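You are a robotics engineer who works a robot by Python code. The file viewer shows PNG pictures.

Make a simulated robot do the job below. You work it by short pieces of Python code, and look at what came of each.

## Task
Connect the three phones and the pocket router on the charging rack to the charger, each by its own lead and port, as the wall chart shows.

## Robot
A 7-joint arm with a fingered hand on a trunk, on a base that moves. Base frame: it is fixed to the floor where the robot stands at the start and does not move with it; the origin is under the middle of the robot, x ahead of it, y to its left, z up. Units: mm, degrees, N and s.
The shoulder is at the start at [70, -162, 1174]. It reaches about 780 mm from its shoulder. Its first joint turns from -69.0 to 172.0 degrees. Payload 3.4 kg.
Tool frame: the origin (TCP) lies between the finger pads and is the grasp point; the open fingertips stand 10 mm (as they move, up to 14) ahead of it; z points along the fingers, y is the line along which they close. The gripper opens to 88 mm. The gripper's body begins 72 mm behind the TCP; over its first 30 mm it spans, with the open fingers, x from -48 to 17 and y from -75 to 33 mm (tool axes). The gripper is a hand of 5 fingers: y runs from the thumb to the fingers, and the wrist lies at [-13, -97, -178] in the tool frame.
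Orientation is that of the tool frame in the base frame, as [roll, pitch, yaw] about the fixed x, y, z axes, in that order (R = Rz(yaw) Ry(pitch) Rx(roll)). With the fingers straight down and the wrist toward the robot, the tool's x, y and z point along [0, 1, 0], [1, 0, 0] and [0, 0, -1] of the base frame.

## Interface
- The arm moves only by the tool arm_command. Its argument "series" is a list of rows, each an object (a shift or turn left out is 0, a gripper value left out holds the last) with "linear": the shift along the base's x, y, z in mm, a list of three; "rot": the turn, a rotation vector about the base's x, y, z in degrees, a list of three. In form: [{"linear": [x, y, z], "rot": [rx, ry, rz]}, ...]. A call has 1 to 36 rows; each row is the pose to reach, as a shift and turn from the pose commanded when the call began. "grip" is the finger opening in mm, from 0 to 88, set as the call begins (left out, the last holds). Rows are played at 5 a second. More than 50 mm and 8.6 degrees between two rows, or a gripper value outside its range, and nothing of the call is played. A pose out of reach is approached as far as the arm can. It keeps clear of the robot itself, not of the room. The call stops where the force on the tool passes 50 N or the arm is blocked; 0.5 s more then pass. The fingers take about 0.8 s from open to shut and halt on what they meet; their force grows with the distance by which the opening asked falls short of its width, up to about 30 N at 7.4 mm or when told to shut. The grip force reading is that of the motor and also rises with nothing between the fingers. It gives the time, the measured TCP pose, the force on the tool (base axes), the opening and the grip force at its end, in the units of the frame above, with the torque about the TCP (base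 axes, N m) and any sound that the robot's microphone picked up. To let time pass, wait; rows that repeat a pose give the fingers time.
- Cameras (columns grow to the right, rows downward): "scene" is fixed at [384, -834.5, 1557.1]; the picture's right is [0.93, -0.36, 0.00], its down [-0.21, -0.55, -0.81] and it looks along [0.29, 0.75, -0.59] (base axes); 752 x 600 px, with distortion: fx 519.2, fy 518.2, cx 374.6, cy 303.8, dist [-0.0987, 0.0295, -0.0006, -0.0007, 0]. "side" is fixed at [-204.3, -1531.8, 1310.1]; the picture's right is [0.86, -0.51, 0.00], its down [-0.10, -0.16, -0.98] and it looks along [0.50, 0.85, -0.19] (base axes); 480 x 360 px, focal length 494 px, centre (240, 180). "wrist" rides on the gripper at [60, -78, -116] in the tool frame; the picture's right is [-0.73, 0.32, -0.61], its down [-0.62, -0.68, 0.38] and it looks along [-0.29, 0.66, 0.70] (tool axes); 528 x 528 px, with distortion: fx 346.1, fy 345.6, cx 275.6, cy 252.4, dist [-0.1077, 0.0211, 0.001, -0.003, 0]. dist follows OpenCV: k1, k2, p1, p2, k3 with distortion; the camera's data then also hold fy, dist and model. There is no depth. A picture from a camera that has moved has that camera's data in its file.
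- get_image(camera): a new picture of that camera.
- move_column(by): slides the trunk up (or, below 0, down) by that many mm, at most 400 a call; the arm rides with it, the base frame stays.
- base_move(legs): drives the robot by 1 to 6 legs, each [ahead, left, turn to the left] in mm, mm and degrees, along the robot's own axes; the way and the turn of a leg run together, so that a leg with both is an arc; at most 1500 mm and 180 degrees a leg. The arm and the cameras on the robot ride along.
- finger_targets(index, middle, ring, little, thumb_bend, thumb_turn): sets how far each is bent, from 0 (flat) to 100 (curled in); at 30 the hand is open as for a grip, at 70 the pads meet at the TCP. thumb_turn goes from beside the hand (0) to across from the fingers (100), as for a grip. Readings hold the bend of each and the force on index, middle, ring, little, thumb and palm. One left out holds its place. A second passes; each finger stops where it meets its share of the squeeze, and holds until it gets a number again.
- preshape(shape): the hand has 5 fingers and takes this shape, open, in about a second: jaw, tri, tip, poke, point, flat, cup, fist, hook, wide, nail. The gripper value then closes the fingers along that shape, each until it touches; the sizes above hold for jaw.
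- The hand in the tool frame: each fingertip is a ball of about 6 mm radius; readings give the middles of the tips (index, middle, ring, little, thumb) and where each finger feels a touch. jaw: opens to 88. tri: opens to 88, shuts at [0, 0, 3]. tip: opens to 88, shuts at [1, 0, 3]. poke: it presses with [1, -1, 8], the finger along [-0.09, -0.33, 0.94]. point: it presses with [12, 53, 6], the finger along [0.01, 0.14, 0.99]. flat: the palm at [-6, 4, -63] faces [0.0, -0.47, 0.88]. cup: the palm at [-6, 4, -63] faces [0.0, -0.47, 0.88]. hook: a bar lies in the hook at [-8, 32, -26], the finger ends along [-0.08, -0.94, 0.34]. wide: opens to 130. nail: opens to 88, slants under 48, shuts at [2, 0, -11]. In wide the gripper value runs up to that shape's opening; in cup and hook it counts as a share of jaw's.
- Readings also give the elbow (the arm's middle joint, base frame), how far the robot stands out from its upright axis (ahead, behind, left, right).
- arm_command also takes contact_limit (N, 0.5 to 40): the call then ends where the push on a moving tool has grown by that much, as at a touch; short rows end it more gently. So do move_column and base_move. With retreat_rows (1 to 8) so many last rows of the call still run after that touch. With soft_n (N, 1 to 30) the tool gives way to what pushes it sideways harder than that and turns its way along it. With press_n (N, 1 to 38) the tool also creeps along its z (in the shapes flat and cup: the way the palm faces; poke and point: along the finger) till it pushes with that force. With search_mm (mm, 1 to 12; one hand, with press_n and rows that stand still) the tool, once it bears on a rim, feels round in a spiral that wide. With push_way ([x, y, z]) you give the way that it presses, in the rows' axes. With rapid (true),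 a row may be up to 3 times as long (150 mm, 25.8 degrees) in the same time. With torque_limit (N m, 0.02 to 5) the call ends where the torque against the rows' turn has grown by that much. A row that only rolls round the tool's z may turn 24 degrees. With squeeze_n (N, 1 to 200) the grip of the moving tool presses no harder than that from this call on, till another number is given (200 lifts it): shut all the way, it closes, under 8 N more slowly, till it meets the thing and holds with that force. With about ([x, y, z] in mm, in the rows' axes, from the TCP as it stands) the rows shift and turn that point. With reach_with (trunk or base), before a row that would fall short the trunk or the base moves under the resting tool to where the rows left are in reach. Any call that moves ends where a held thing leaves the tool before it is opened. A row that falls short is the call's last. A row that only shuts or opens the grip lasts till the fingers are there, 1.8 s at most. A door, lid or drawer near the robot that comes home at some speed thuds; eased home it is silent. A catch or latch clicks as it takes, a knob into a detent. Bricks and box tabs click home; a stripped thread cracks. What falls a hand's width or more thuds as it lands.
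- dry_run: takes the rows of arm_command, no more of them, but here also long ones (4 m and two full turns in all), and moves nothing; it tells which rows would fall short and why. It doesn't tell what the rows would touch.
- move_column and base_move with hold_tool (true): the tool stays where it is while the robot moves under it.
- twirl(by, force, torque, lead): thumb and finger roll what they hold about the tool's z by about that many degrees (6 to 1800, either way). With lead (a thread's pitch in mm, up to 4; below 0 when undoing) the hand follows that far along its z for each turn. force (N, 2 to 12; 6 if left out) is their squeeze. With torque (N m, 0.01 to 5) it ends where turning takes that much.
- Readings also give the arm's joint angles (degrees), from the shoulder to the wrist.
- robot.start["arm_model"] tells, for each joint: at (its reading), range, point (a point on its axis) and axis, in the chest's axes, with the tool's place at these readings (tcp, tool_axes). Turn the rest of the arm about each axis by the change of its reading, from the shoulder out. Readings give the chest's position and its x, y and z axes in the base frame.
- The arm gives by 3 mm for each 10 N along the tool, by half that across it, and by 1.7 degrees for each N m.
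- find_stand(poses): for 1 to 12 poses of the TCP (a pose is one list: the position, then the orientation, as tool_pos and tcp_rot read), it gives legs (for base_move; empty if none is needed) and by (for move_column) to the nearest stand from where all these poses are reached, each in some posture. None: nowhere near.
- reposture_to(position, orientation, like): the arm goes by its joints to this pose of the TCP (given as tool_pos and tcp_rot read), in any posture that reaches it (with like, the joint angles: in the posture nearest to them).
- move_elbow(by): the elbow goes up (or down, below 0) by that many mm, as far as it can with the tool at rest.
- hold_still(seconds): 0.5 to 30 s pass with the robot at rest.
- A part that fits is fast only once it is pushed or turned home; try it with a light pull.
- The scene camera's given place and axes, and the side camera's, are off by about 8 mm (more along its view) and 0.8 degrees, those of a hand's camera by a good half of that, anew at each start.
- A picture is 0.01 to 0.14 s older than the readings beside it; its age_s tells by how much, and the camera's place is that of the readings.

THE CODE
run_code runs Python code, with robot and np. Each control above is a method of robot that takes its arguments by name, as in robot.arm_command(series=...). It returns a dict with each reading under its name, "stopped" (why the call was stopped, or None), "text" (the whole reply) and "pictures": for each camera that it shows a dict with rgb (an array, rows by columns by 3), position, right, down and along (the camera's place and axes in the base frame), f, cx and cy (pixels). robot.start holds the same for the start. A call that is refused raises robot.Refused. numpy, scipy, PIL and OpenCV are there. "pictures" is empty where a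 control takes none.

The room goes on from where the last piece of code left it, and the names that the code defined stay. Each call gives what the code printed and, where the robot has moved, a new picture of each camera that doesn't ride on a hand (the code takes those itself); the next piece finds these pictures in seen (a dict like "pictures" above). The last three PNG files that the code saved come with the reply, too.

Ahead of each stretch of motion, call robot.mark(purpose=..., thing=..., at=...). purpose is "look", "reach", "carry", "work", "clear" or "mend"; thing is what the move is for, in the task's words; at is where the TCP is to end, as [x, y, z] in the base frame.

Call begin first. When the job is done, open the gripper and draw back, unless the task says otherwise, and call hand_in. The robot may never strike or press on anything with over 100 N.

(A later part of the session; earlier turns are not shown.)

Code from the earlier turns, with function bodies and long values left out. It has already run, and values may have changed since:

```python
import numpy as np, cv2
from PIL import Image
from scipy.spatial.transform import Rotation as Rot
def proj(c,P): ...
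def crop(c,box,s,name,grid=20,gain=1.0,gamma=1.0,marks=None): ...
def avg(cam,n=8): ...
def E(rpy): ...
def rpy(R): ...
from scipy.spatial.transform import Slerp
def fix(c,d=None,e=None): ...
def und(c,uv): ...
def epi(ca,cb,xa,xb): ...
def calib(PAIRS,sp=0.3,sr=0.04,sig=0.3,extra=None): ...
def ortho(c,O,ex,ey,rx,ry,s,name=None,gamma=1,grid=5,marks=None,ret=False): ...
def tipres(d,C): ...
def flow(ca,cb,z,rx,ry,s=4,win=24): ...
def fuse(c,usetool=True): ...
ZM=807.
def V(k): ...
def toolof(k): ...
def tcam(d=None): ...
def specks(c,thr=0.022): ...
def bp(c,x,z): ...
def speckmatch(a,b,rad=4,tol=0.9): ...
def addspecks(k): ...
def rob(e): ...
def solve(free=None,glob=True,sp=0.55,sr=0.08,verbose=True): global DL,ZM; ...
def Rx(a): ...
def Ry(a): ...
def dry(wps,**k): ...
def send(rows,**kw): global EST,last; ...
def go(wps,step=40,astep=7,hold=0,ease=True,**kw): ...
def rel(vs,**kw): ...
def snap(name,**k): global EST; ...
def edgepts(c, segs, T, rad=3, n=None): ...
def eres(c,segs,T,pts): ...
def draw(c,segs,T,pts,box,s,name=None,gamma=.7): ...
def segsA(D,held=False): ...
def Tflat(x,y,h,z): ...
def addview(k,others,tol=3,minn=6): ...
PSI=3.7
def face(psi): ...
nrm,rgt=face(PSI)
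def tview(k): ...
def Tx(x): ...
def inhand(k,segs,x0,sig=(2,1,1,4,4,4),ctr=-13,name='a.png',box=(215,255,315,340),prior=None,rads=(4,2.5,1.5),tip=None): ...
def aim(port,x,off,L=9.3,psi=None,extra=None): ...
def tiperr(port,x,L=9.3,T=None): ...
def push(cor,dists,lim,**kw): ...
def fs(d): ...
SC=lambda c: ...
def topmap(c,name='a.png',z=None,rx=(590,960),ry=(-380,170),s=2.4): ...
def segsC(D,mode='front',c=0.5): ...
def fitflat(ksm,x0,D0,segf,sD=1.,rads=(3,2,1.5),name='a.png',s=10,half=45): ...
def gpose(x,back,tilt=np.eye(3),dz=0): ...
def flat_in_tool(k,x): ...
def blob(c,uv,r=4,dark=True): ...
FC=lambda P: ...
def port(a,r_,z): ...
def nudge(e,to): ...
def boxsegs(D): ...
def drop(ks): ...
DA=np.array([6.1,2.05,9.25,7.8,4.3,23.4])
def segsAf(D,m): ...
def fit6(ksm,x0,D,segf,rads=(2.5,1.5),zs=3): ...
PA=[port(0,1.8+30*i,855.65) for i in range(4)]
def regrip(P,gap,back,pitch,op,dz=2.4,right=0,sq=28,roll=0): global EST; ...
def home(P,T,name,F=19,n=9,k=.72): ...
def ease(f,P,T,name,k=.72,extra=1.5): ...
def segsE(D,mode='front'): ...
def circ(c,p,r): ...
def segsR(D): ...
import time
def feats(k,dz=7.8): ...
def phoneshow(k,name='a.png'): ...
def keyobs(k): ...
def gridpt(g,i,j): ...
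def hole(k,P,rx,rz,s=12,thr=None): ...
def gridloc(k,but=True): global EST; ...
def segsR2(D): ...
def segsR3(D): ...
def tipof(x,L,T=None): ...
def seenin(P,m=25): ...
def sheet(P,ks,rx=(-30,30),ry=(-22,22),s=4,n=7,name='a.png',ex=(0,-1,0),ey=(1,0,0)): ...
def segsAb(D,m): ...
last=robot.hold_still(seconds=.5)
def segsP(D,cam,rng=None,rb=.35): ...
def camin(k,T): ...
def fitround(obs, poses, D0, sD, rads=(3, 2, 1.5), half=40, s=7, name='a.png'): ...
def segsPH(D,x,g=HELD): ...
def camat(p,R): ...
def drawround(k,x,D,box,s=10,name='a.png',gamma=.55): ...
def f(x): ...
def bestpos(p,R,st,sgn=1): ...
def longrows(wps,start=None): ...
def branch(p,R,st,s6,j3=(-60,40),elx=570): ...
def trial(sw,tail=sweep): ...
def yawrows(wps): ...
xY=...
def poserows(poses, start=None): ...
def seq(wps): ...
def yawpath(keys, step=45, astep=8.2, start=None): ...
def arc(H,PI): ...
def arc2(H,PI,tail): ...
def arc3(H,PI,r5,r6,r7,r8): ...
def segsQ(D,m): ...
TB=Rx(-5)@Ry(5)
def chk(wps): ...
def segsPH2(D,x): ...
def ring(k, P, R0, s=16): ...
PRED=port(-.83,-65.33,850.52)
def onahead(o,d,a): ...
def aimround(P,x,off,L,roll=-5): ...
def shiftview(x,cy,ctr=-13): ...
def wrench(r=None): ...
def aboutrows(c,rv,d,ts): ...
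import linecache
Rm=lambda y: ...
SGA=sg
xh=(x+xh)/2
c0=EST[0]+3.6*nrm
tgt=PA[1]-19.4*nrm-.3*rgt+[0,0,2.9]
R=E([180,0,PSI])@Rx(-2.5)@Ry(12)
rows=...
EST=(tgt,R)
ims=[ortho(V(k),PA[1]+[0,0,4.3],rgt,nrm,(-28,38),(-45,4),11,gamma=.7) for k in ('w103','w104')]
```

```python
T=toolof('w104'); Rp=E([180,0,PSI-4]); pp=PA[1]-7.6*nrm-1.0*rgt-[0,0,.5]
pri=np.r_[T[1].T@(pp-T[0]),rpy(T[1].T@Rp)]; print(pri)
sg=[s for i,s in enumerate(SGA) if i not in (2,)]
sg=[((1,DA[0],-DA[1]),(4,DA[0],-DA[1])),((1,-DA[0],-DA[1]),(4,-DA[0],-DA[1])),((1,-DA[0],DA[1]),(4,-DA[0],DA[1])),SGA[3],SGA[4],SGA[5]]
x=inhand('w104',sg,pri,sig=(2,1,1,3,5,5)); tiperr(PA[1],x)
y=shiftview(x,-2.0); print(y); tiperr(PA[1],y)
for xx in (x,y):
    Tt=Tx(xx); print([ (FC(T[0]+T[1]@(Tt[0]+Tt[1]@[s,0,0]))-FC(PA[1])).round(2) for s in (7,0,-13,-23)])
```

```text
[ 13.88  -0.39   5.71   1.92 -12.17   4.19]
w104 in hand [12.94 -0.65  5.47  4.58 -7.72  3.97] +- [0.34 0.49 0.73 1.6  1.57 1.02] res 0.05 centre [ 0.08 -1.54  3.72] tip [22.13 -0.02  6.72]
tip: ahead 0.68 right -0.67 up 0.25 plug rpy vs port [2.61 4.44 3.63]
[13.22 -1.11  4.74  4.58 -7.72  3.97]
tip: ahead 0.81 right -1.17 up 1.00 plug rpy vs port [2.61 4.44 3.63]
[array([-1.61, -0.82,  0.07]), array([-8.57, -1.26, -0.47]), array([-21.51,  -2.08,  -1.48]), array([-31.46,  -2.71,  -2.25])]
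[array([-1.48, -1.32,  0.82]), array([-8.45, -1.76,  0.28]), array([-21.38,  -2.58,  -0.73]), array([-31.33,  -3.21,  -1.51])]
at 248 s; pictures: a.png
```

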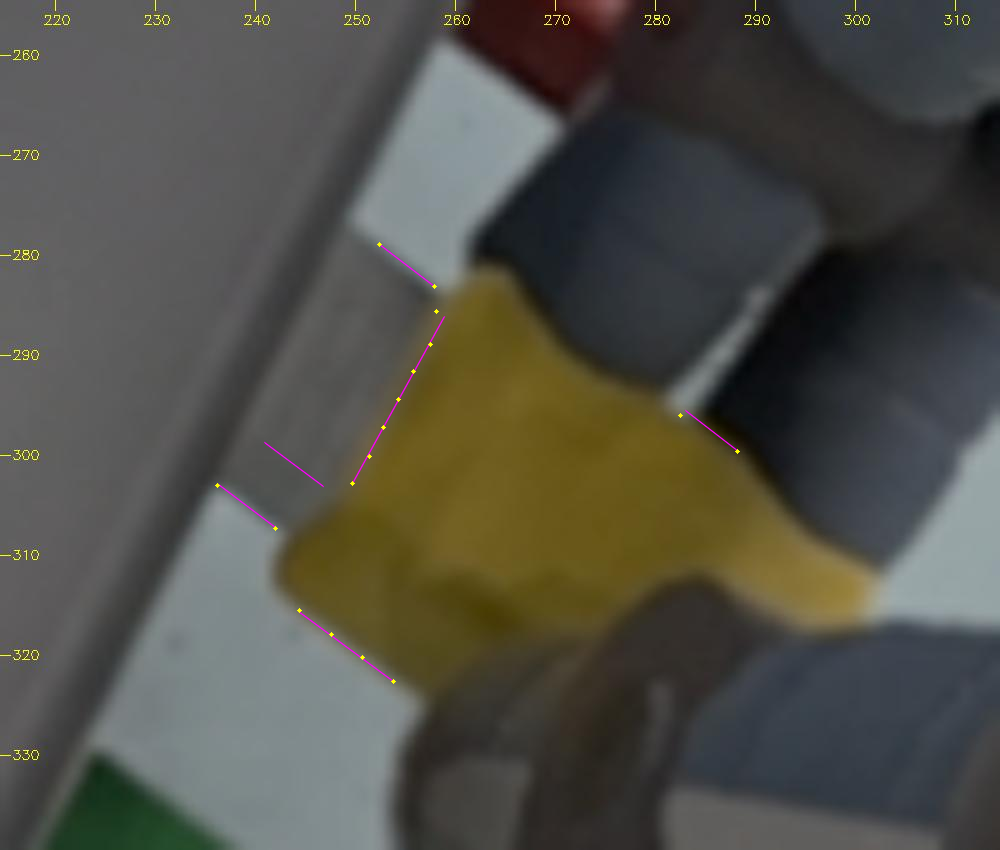

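```python
c=PA[1]+.5*nrm-.5*rgt-EST[0]
rv=-3.5*rgt+np.array([0,0,3.4])
rows=aboutrows(c,rv,np.zeros(3),(.5,1,1,1,1))
for r_,dd in zip(rows,(.5,1.4,2.8,4.2,5.2)): r_['linear']=[float(v) for v in np.array(r_['linear'])+dd*nrm]
send(rows)
print(last['fingertips'],last['finger forces'],last.get('touch'))
snap('w105',n=4); print(FC(EST[0])-FC(PA[1])); tiperr(PA[1],x); wrench(PA[1]-EST[0])
ims=[ortho(V(k),PA[1]+[0,0,4.3],rgt,nrm,(-45,38),(-45,4),9,gamma=.7) for k in ('w104','w105')]; Image.fromarray(np.hstack(ims)).save('b.png')
```

```text
stopped: None | time: 249.6 | tool_pos: [896.3, -82.4, 858.8] | tcp_rot: [177.3, -8.4, 7.5] | ft_force: [-5.1, -2.0, 1.4] | torque: [-0.02, 0.03, -0.03] | gripper_width: 6.5 | finger_force: 27.9 | joint angles: [22.8, 69.6, -97.1, 72.9, -99.4, 56.7, 12.8]
    touch : [[7.8, 5.5, 2.6], [-6.1, 6.6, 3.0], None, None, [-1.9, -10.5, 2.4]]
[[7.2, 9.4, 3.4], [-5.9, 9.0, 3.7], [-21.0, -6.0, -54.4], [-30.1, -5.8, -57.5], [-1.4, -12.4, 2.0]] [12.5, 17.4, 0.0, 0.1, 27.6, 0.0] [[7.8, 5.5, 2.6], [-6.1, 6.6, 3.0], None, None, [-1.9, -10.5, 2.4]]
speck links {'w8': 14, 'w9': 8, 'w15': 10, 'w28': 6, 'w29': 6, 'w32': 10, 'w35': 11, 'w36': 10, 'w37': 16, 'w38': 17, 'w39': 13, 'w40': 10, 'w41': 7, 'w42': 7, 'w44': 6, 'w65': 9, 'w68': 8, 'w69': 8, 'w70': 6, 'w71': 8, 'w72': 7, 'w73': 9, 'w74': 8, 'w75': 9, 'w84': 6, 'w99': 16, 'w100': 21, 'w101': 20, 'w102': 19, 'w103': 18, 'w104': 23}
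w105 [ 0.4  -0.87  0.56  0.03  0.01  0.05] +- [0.07 0.09 0.12] tool [896.44 -82.32 859.5 ] [177.36  -8.4    7.56]
[-19.5    2.31   3.85]
tip: ahead 3.34 right 1.07 up 0.45 plug rpy vs port [2.55 0.85 0.42]
F ahead -5.2 right 1.7 up 1.4  couple from socket: roll -20 nose-down 39 ccw 0
at 250 s; pictures: scene, side, b.png
```

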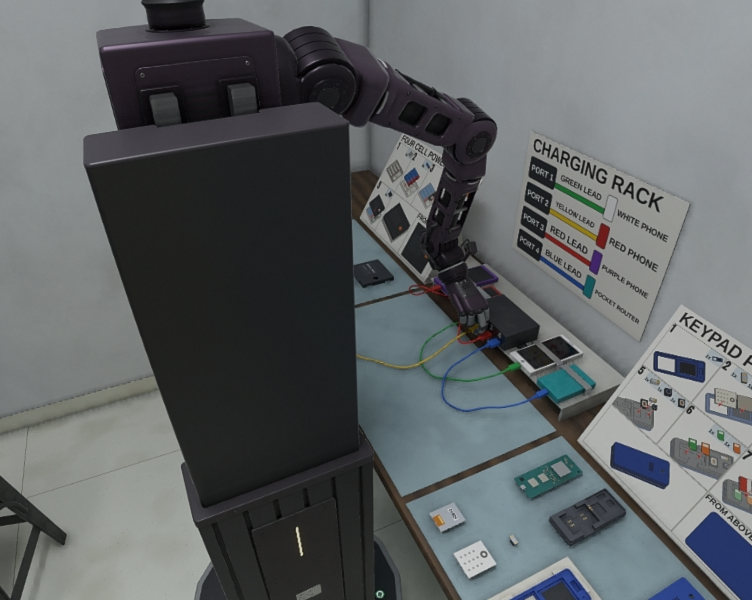

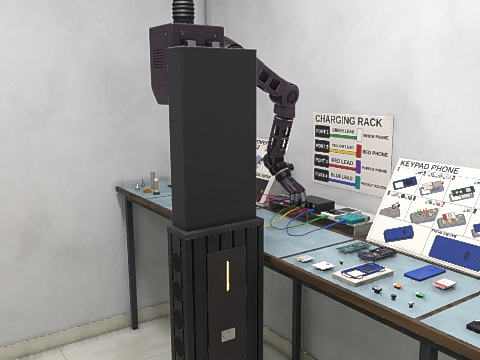

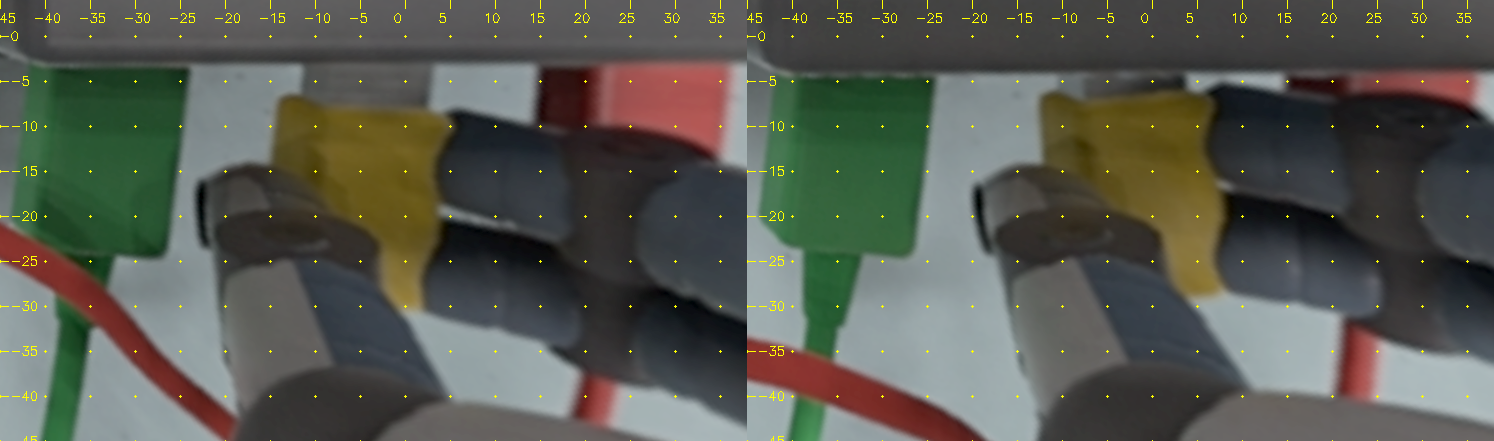

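```python
rows=[{'linear':[float(v) for v in -t*2.6*rgt]} for t in (.5,1,1,1,1,1,1,1,1)]
send(rows,press_n=19,push_way=[float(v) for v in nrm])
print(last['fingertips'],last['finger forces'],last.get('touch'))
snap('w106',n=4); print(FC(EST[0])-FC(PA[1])); tiperr(PA[1],x); wrench(PA[1]-EST[0])
ims=[ortho(V(k),PA[1]+[0,0,4.3],rgt,nrm,(-45,38),(-45,4),9,gamma=.7) for k in ('w105','w106')]; Image.fromarray(np.hstack(ims)).save('b.png')
```

```text
stopped: None | time: 251.8 | tool_pos: [903.0, -81.2, 859.9] | tcp_rot: [177.4, -8.3, 7.3] | ft_force: [-17.7, -4.5, 1.8] | torque: [0.0, -0.09, -0.1] | gripper_width: 7.0 | finger_force: 27.7 | joint angles: [22.6, 69.2, -96.6, 69.9, -97.4, 56.6, 9.4]
    mean force : [-14.33, -5.28, 2.41]
    touch : [[5.8, 6.3, 3.1], [-8.4, 6.5, 3.0], None, None, [-1.0, -10.2, 1.3]]
    heard : snap
[[5.5, 9.1, 3.9], [-8.3, 8.0, 3.0], [-20.4, -3.4, -55.3], [-30.8, -4.7, -59.8], [0.3, -12.9, 1.8]] [23.2, 13.5, 0.0, 0.1, 27.0, 0.0] [[5.8, 6.3, 3.1], [-8.4, 6.5, 3.0], None, None, [-1.0, -10.2, 1.3]]
speck links {'w5': 6, 'w8': 12, 'w9': 10, 'w15': 11, 'w32': 9, 'w35': 12, 'w36': 12, 'w37': 18, 'w38': 19, 'w39': 12, 'w40': 11, 'w41': 8, 'w42': 7, 'w44': 6, 'w65': 9, 'w68': 9, 'w69': 9, 'w70': 9, 'w71': 12, 'w72': 10, 'w73': 9, 'w74': 9, 'w75': 12, 'w84': 7, 'w99': 16, 'w100': 18, 'w101': 19, 'w102': 19, 'w103': 15, 'w104': 22, 'w105': 29}
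w106 [ 0.26  0.68 -0.01 -0.05 -0.02 -0.01] +- [0.06 0.08 0.11] tool [903.57 -80.01 859.95] [177.33  -8.28   7.32]
[-12.23   0.47   4.3 ]
tip: ahead 10.60 right -0.68 up 0.85 plug rpy vs port [2.52 0.73 0.67]
F ahead -18.0 right 3.3 up 1.8  couple from socket: roll 3 nose-down -145 ccw -57
at 252 s; pictures: scene, side, b.png
```

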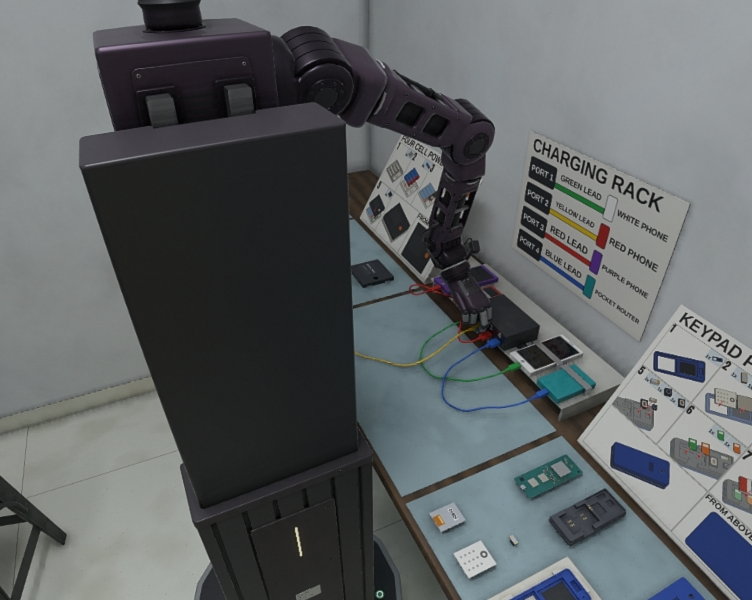

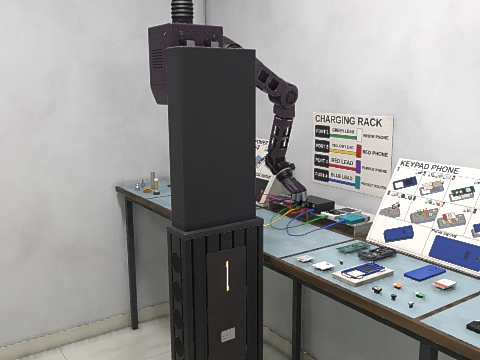

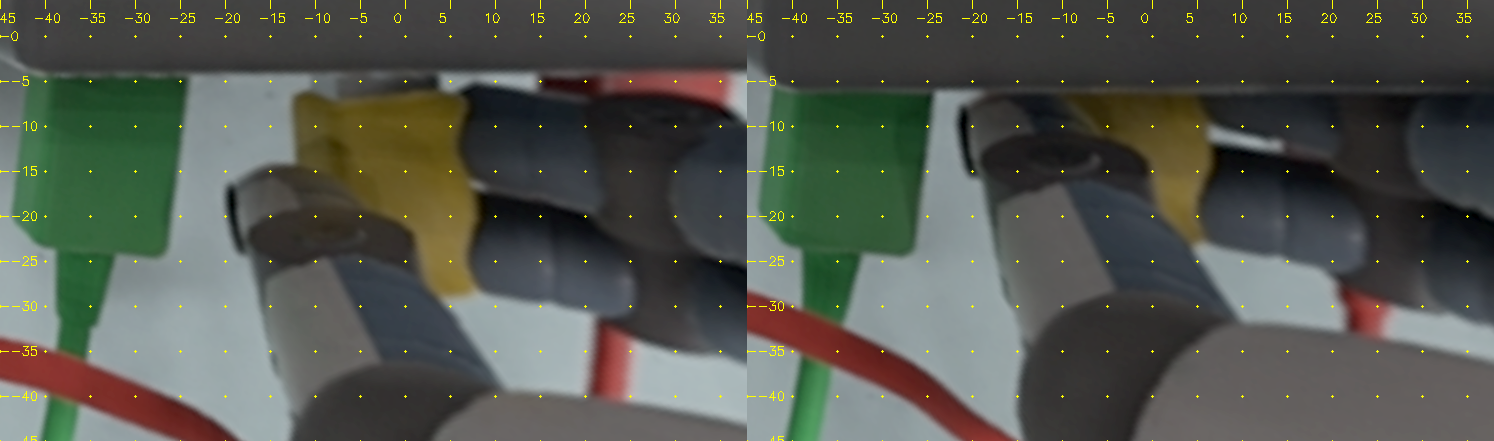

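```python
robot.mark(purpose='clear',thing='yellow lead, charger plug',at=[float(v) for v in EST[0]-22*nrm+[0,0,38]])
rel([-4*nrm+.5*rgt,-8*nrm+1.1*rgt,-9.5*nrm+1.3*rgt])
print(last['finger forces'])
if -np.dot(last['ft_force'],nrm)<8:
    u=np.array([0,0,1.])
    rel([-1.5*nrm-.4*rgt,-3*nrm-.8*rgt+1.5*u,-4*nrm-.8*rgt+7*u,-7*nrm-.8*rgt+20*u,-18*nrm+38*u],grip=16)
    snap('w107',n=8); print(FC(EST[0]),FC(V('w107')['position']))
    ortho(V('w107'),PA[1]+[0,0,4.3],rgt,nrm,(-50,80),(-45,6),10,'b.png',gamma=.7)
    crop(V('w107'),(0,0,528,528),2,'a.png',gamma=.7)
    topmap(SC(avg('scene',8)),'c.png')
```

```text
stopped: None | time: 252.9 | tool_pos: [902.0, -80.4, 858.3] | tcp_rot: [177.4, -8.7, 7.6] | ft_force: [-1.8, 0.2, 1.9] | torque: [-0.01, 0.01, -0.03] | gripper_width: 6.8 | finger_force: 27.5 | joint angles: [22.7, 69.5, -96.8, 71.9, -99.1, 56.8, 11.8]
    touch : [[6.8, 5.7, 3.4], [-7.0, 6.0, 3.3], None, None, [-0.3, -10.7, 1.7]]
[15.4, 13.5, 0.0, 0.0, 27.6, 0.0]
stopped: None | time: 254.4 | tool_pos: [883.3, -83.6, 896.8] | tcp_rot: [177.6, -8.7, 7.6] | ft_force: [-1.2, 0.1, -0.7] | torque: [0.0, 0.02, -0.02] | gripper_width: 17.3 | finger_force: 0.1 | joint angles: [25.0, 76.8, -96.3, 86.3, -103.8, 60.6, 19.6]
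speck links {'w6': 7, 'w8': 19, 'w9': 13, 'w10': 7, 'w15': 13, 'w28': 11, 'w29': 11, 'w32': 12, 'w35': 15, 'w36': 15, 'w37': 16, 'w38': 16, 'w39': 15, 'w40': 14, 'w41': 10, 'w42': 8, 'w44': 11, 'w65': 9, 'w68': 8, 'w69': 9, 'w70': 8, 'w71': 10, 'w72': 8, 'w73': 7, 'w74': 7, 'w75': 9, 'w84': 8, 'w97': 7, 'w98': 8, 'w99': 25, 'w100': 26, 'w101': 22, 'w102': 20, 'w103': 15, 'w104': 22, 'w105': 29, 'w106': 27}
w107 [-0.61 -1.98  0.85  0.04 -0.06 -0.02] +- [0.08 0.1  0.12] tool [883.89 -82.02 896.79] [177.55  -8.59   7.59]
[-32.    33.   896.79] [   5.6   -54.3  1010.11]
at 254 s; pictures: scene, side, b.png, a.png, c.png
```

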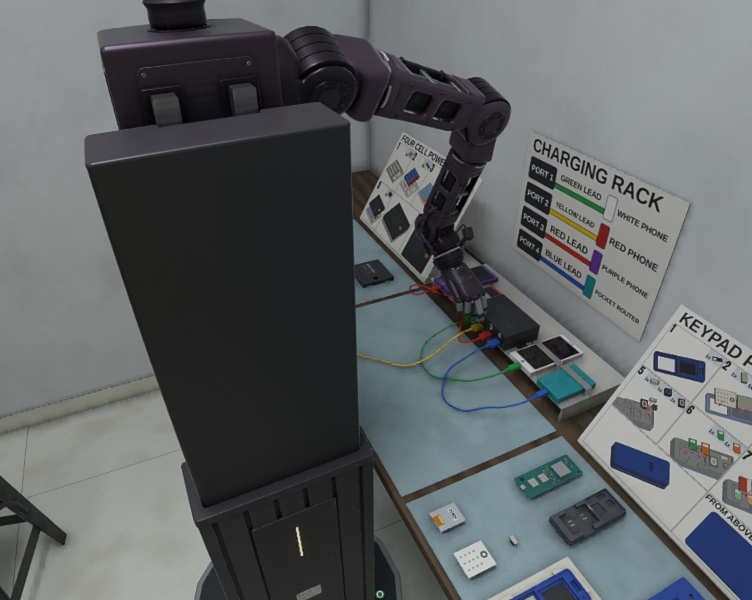

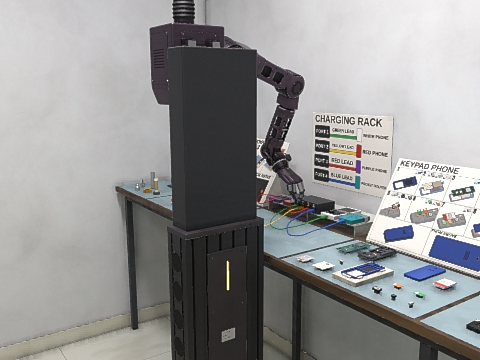

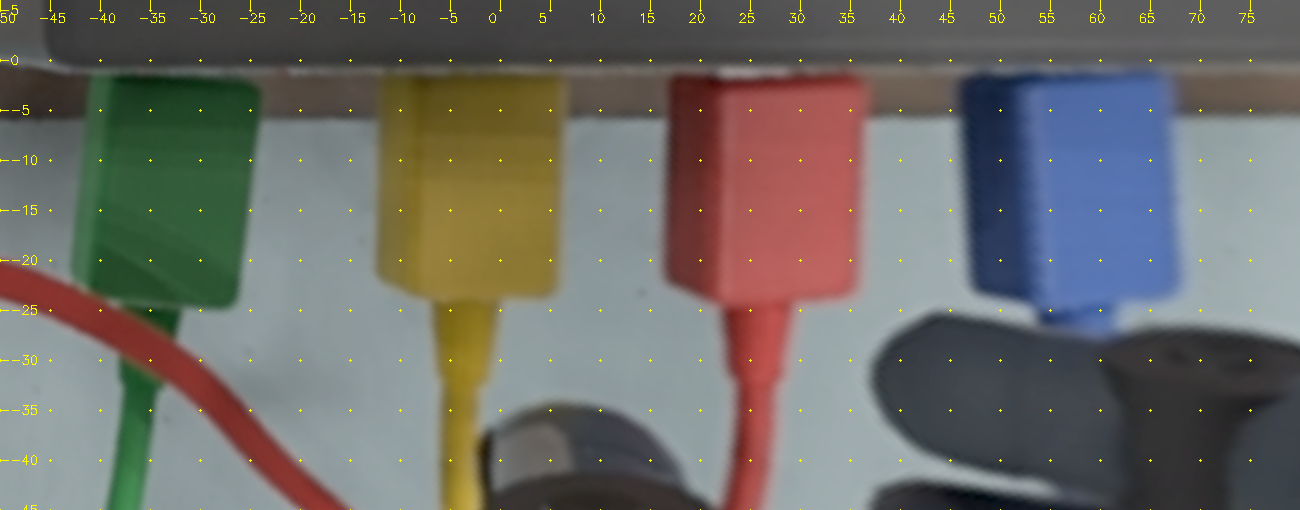

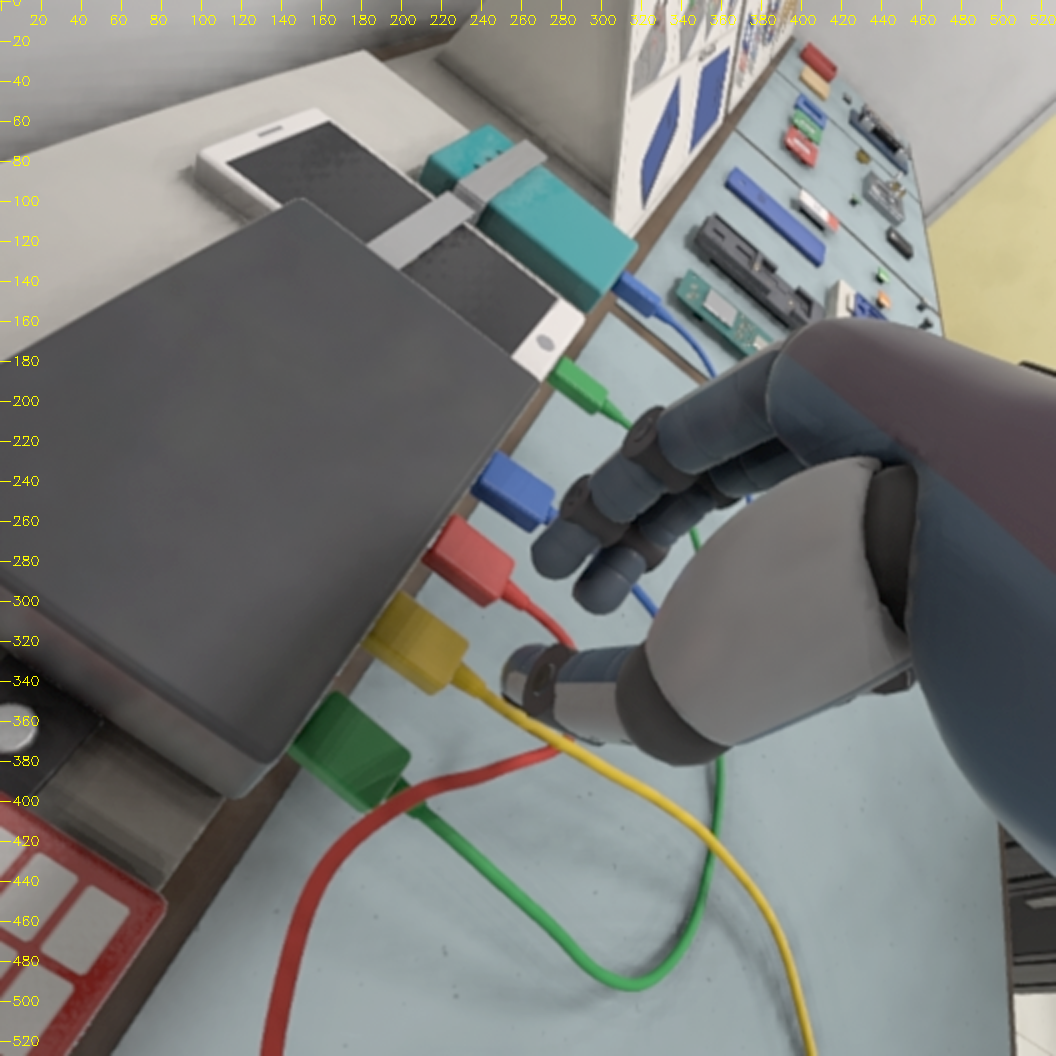

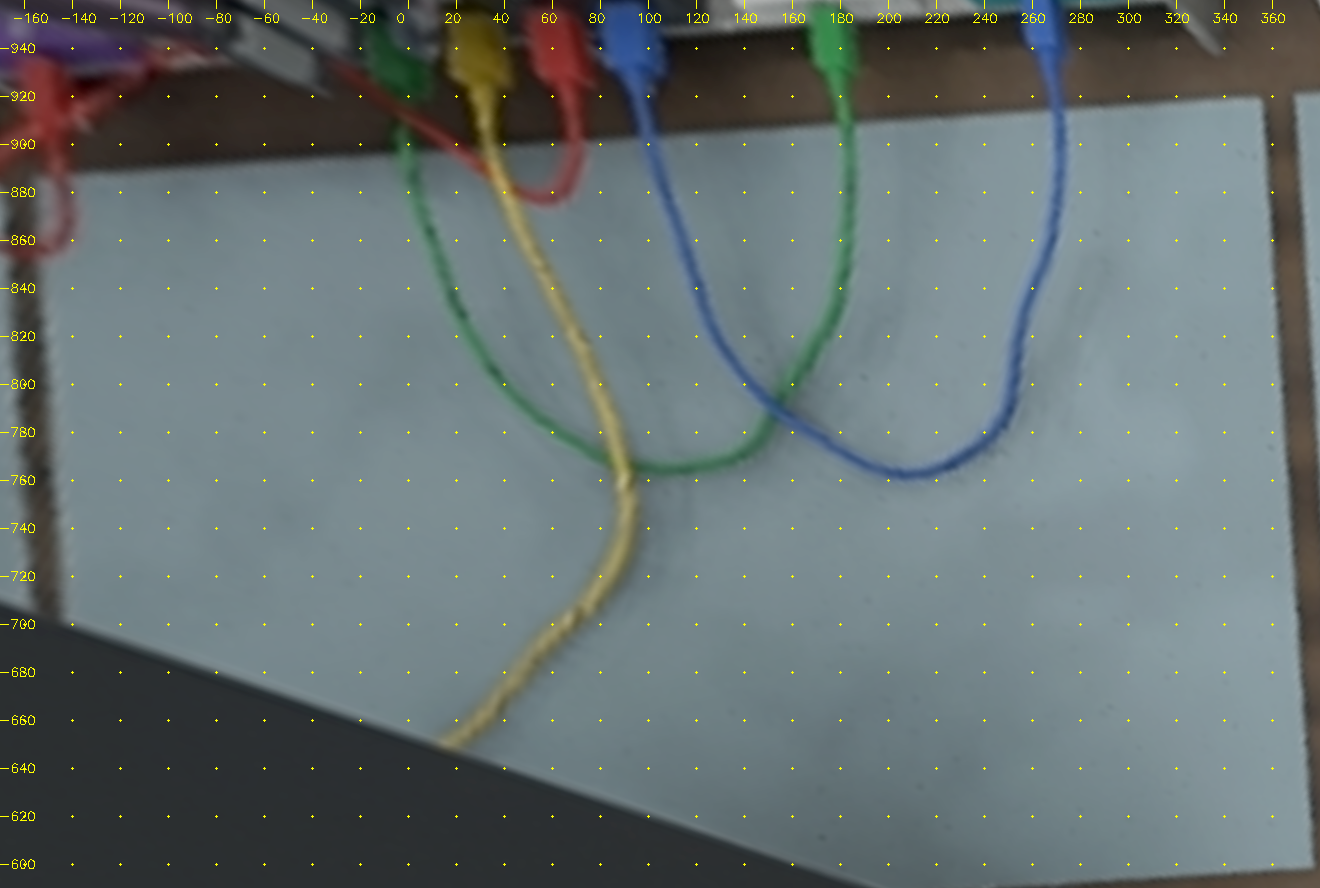

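```python
drop(['w101','w102','w103','w104','w105','w106'])
ks=sorted([k for k in linecache.cache if k.startswith('code')],key=lambda s:int(''.join(ch for ch in s if ch.isdigit())))
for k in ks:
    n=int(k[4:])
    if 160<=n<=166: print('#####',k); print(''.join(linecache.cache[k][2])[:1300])
S=avg('scene',8); Sd=avg('side',10)
crop(S,(390,260,530,370),8,'a.png',gamma=.7); crop(Sd,(235,180,325,250),12,'b.png',gamma=.8)
print(proj(Sd,[639,90,808]),proj(SC(S),[639,90,808]))
```

```text
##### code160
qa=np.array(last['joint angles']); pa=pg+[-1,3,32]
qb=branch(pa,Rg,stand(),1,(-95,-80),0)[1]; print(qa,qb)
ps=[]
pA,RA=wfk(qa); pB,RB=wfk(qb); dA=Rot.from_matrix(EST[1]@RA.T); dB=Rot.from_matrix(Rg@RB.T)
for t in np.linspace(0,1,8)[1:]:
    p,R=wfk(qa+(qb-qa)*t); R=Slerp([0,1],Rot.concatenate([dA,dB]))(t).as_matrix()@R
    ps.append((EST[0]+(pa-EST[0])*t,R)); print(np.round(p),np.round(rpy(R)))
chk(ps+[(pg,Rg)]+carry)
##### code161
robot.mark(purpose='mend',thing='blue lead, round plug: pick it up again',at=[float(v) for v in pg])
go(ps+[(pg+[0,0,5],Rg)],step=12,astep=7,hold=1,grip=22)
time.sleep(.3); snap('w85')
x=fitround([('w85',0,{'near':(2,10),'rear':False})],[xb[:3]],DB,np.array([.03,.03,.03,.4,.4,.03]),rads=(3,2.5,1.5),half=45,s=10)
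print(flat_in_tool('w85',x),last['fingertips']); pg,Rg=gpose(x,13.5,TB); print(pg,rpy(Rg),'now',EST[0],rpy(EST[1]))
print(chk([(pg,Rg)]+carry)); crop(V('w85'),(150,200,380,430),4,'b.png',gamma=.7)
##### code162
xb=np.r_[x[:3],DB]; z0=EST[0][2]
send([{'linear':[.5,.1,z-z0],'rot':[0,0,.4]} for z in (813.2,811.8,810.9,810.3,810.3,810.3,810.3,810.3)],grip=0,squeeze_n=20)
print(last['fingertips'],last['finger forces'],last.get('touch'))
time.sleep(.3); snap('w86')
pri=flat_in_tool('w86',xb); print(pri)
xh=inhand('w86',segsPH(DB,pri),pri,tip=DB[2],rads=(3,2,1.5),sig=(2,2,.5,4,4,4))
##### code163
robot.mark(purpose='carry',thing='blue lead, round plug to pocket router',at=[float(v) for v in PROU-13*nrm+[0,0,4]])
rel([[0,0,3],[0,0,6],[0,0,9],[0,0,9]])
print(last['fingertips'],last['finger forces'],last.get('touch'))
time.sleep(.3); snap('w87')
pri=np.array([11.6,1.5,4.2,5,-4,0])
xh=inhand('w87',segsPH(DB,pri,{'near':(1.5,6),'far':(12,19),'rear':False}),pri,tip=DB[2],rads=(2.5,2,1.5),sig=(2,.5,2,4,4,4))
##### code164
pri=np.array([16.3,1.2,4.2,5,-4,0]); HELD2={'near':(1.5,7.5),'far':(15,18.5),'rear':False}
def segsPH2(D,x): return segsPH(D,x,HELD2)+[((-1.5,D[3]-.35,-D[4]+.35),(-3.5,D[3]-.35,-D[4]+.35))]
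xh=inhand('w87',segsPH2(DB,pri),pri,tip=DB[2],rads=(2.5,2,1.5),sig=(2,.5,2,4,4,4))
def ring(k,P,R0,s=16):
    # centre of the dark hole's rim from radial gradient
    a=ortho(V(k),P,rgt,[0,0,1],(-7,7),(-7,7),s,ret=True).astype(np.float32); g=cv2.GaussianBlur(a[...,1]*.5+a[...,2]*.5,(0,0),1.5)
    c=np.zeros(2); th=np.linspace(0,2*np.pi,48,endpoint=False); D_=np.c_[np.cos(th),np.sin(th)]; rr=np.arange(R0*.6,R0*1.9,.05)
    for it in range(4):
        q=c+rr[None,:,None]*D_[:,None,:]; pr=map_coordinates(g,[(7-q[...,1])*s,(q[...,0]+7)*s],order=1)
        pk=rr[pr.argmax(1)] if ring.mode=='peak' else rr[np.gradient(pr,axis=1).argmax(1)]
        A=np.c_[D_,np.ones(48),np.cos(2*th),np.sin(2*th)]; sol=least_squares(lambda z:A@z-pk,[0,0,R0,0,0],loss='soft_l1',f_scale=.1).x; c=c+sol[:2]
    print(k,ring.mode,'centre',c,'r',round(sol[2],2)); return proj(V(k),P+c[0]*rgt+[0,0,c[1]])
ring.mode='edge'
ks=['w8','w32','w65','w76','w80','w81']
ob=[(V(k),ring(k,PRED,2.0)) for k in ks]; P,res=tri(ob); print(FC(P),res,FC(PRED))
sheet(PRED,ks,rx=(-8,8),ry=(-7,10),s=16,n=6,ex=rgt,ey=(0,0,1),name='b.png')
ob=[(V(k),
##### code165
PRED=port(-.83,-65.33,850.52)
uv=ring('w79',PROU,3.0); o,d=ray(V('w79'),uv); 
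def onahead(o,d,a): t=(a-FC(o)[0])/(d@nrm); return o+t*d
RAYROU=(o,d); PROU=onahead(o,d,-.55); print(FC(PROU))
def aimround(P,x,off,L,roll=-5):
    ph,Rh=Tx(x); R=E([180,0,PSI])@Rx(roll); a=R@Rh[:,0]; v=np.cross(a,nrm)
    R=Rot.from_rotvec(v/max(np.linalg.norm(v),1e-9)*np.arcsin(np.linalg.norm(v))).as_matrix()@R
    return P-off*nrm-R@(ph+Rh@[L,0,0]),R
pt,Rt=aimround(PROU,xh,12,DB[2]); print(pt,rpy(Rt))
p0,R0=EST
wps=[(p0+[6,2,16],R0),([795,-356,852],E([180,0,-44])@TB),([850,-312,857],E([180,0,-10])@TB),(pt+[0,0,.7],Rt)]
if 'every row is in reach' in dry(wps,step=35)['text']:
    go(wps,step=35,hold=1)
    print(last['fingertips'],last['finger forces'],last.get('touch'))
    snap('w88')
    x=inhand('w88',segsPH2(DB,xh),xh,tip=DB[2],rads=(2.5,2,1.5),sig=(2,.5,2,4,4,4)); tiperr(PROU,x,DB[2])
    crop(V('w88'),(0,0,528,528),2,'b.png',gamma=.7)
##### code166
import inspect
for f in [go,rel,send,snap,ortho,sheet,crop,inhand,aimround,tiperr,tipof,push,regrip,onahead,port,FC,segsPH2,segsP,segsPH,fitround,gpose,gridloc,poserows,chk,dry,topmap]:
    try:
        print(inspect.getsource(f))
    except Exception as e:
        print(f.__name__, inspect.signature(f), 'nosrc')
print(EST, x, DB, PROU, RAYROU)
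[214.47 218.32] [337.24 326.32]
at 254 s; pictures: a.png, b.png
```

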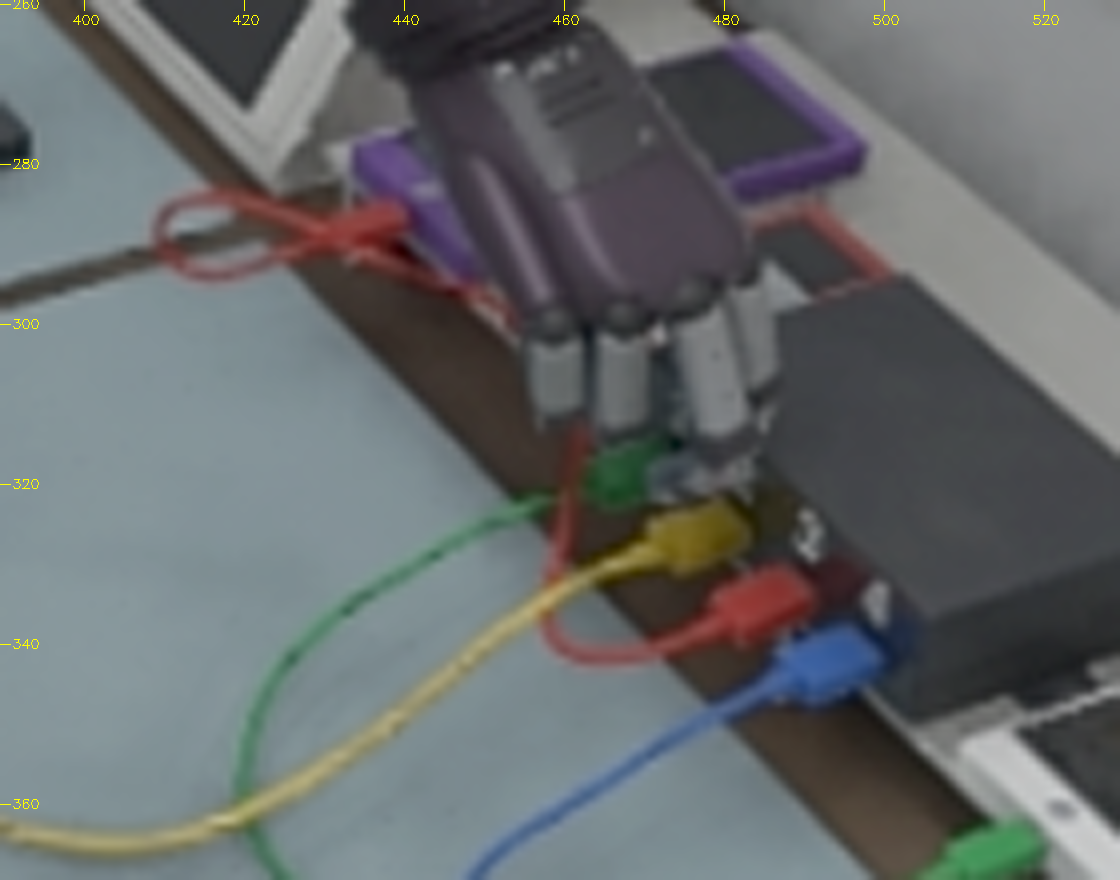

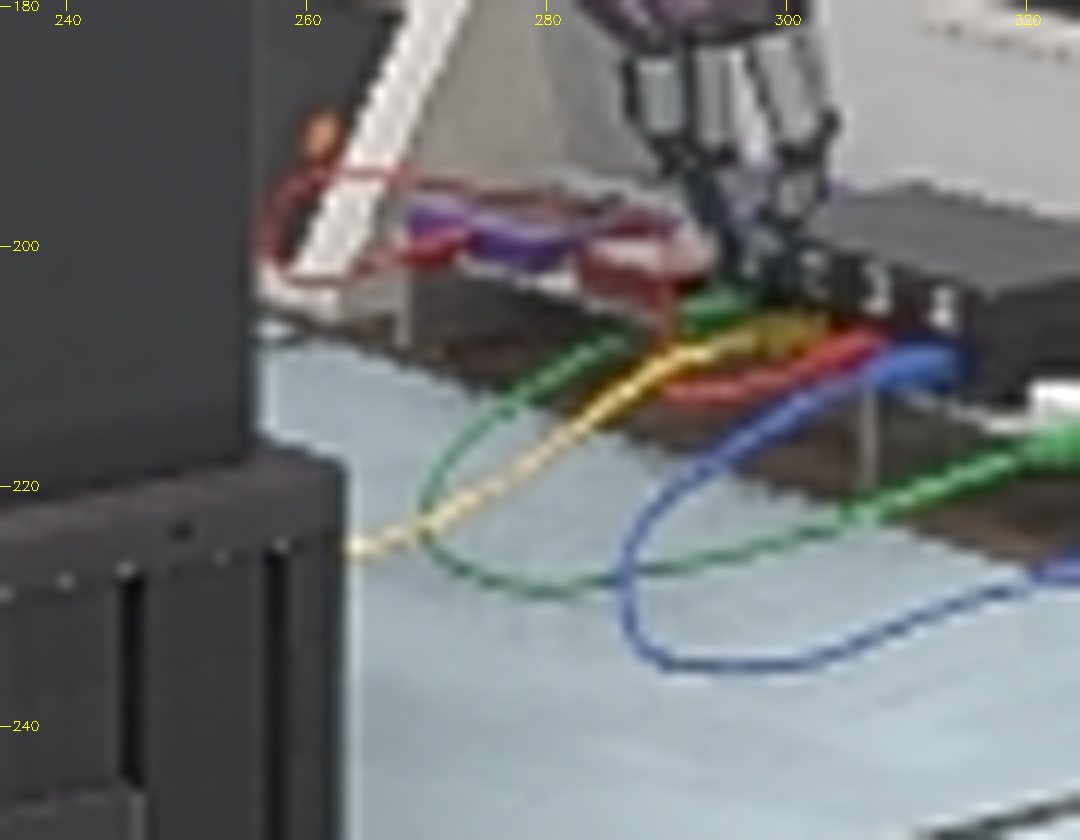

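```python
print(xY, rpy(TB))
p0,R0=EST
pg,Rg=gpose([639.3,89.6,76],12.5,TB)
wps=[(p0-55*nrm+[0,0,-2],E([180,0,18])@Ry(5)),([745,-15,886],E([180,0,43])@TB),([672,48,864],E([180,0,66])@TB),(pg+[3,-5,35],E([180,0,73])@TB)]
if 'every row is in reach' in dry(wps,step=38)['text']:
    robot.mark(purpose='reach',thing='yellow lead, pin plug',at=[float(v) for v in pg])
    go(wps,step=38,hold=1,grip=22)
    time.sleep(.3); snap('w108',n=6)
    crop(V('w108'),(0,0,528,528),2,'a.png',gamma=.7)
    ortho(V('w108'),[640,70,ZM+5],[0,-1,0],[1,0,0],(-60,80),(-50,50),8,'b.png',gamma=.7,grid=10)
```

```text
[639.23  89.7   76.06   1.27   0.56  13.17   5.33   4.92  23.56] [-5.02  4.98 -0.44]
11 rows: every row is in reach
stopped: None | time: 257.4 | tool_pos: [640.5, 71.9, 849.3] | tcp_rot: [175.1, -4.7, 73.5] | ft_force: [-0.5, -0.1, 0.0] | torque: [0.01, -0.03, 0.02] | gripper_width: 23.1 | finger_force: 0.1 | joint angles: [56.1, 28.3, -135.3, 89.9, -122.9, 78.6, 24.2]
speck links {'w2': 13, 'w3': 34, 'w5': 26, 'w6': 15, 'w32': 23, 'w33': 40, 'w34': 35, 'w35': 6, 'w36': 6, 'w44': 7, 'w52': 10, 'w53': 12, 'w54': 14, 'w55': 12, 'w56': 11, 'w57': 10, 'w58': 10, 'w59': 12, 'w60': 8, 'w61': 14, 'w62': 15, 'w63': 17, 'w64': 16, 'w65': 15, 'w76': 89, 'w77': 82, 'w78': 84, 'w80': 74, 'w81': 85, 'w82': 69, 'w83': 67, 'w97': 6, 'w99': 8, 'w100': 6, 'w107': 10}
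w108 [ 0.56  0.29  0.04  0.04 -0.01 -0.05] +- [0.03 0.03 0.05] tool [640.98  73.1  849.05] [175.06  -4.8   73.47]
at 257 s; pictures: scene, side, a.png, b.png
```

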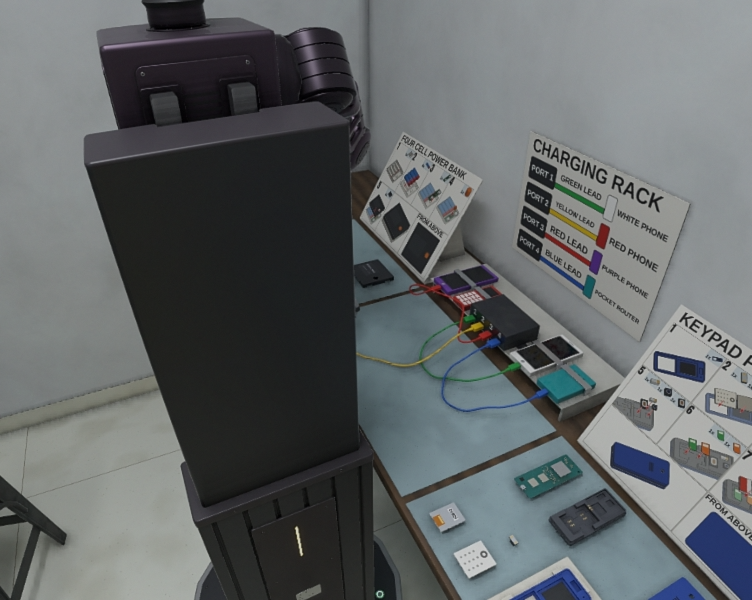

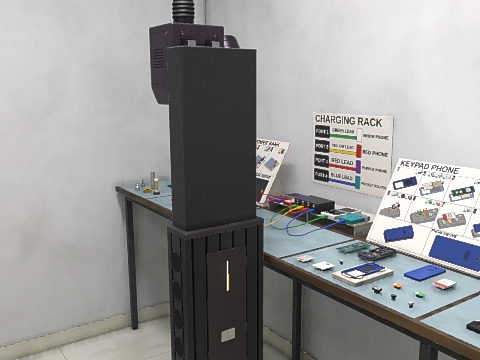

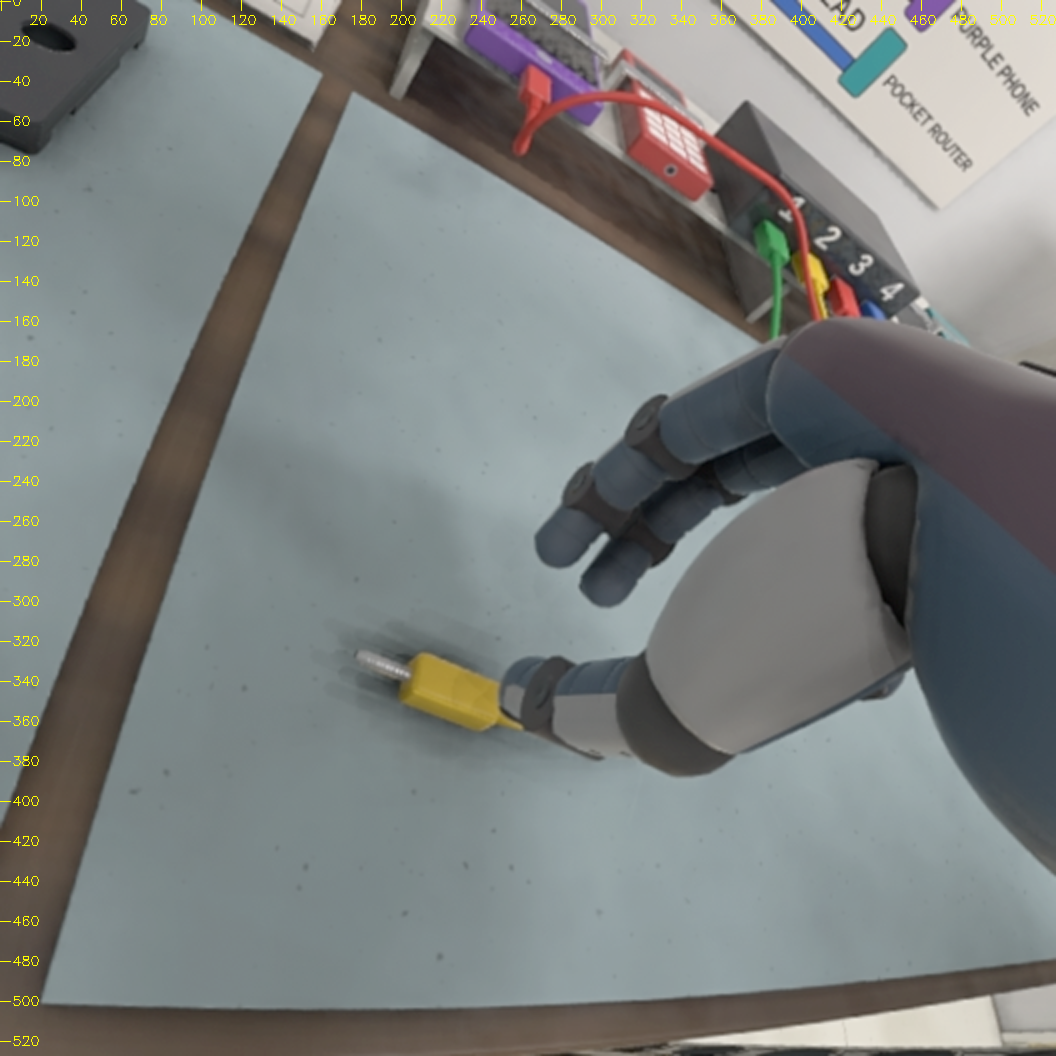

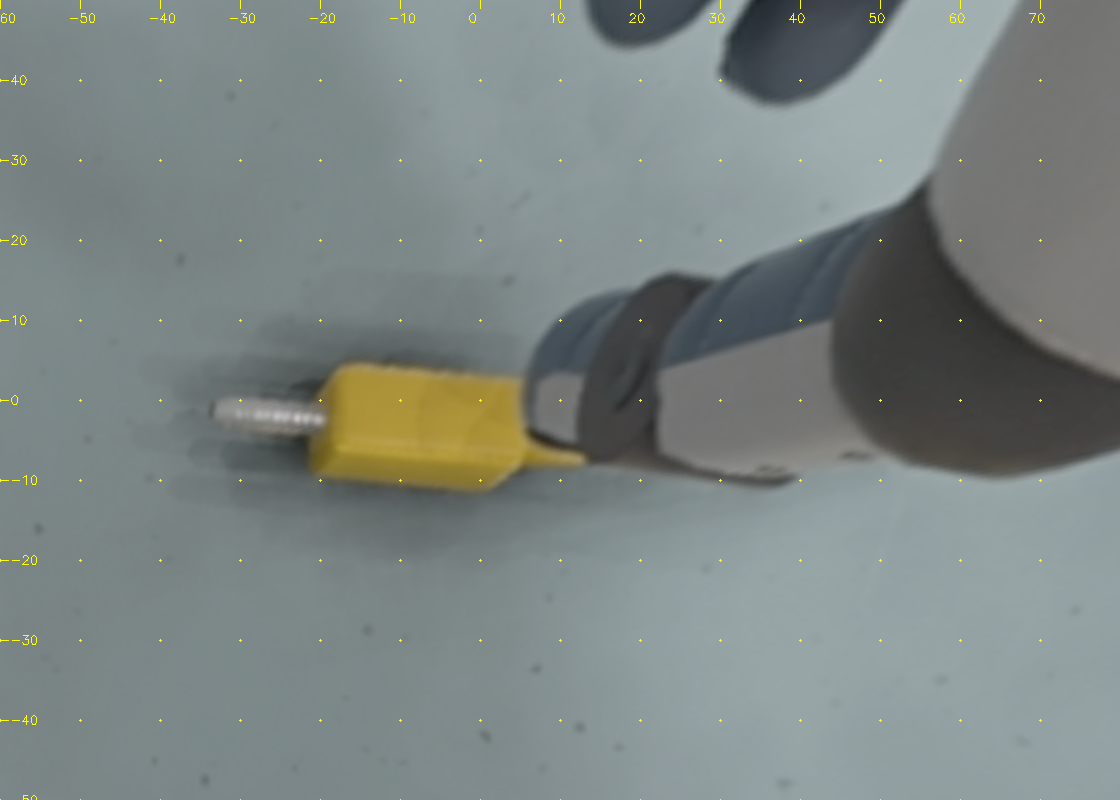

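```python
DY=np.array([1.65,.5,13.2,5.38,4.72,23.7])
xp=fitround([('w108',0,{'near':(2,20),'far':(2,19),'rear':False})],[[637.4,89.8,85]],DY,np.array([.15,.03,.3,.3,.3,.03]),rads=(3,2.5,1.5),half=45,s=10)
pg,Rg=gpose(xp,11.8,Rx(-4)@Ry(4)); print(pg,rpy(Rg))
xe=np.array([11.8,.5,4.6,4,-4,0]); pt,Rt=aimround(PRED,xe,14,DY[2]); print(pt,rpy(Rt))
TC=Rx(-4)@Ry(4)
carry=[(pg+[3,0,22],Rg),([715,82,846],E([180,0,60])@TC),([800,48,855],E([180,0,28])@TC),(pt-22*nrm+[0,2,1],E([180,0,8])@TC),(pt,Rt)]
chk([(pg+[0,0,6],Rg),(pg-[0,0,2],Rg)]+carry)
print([ (j['range']) for j in robot.start['arm_model']['joints']] if 'joints' in robot.start['arm_model'] else robot.start['arm_model'])
```

```text
round fit [637.97  89.51  83.33] [ 1.14  0.5  13.32  5.42  4.65 23.7 ] 0.17
[636.59  77.79 812.6 ] [175.99  -3.99  83.6 ]
[869.39  16.41 854.23] [174.99  -3.98   4.05]
8 None
{'at': [152.45, 0.13, -86.14, 119.63, -65.85, 80.78, -61.61], 'range': [[-66.0, 170.0], [-23.0, 147.0], [-147.0, 147.0], [2.0, 144.0], [-164.0, 164.0], [-81.0, 81.0], [-172.0, 172.0]], 'point': [[69.9, -94.5, 0.1], [69.9, -161.1, 0.1], [112.8, -161.2, 82.3], [211.1, -133.2, 274.9], [198.4, -46.6, 263.1], [148.8, 107.5, 190.3], [181.8, 107.6, 146.4]], 'axis': [[0.0, -1.0, 0.0005], [0.8866, -0.0002, -0.4625], [0.4625, -0.0018, 0.8866], [-0.8847, -0.0671, 0.4613], [-0.2796, 0.8682, -0.41], [-0.7023, -0.4761, -0.5292], [0.6014, 0.0009, -0.799]], 'slides': [False, False, False, False, False, False, False], 'tcp': [245.5, 120.3, 12.5], 'tool_axes': [[-0.0012, 1.0, 0.0002], [1.0, 0.0012, -0.0006], [-0.0006, 0.0002, -1.0]]}
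at 257 s; pictures: scene, side, a.png
```

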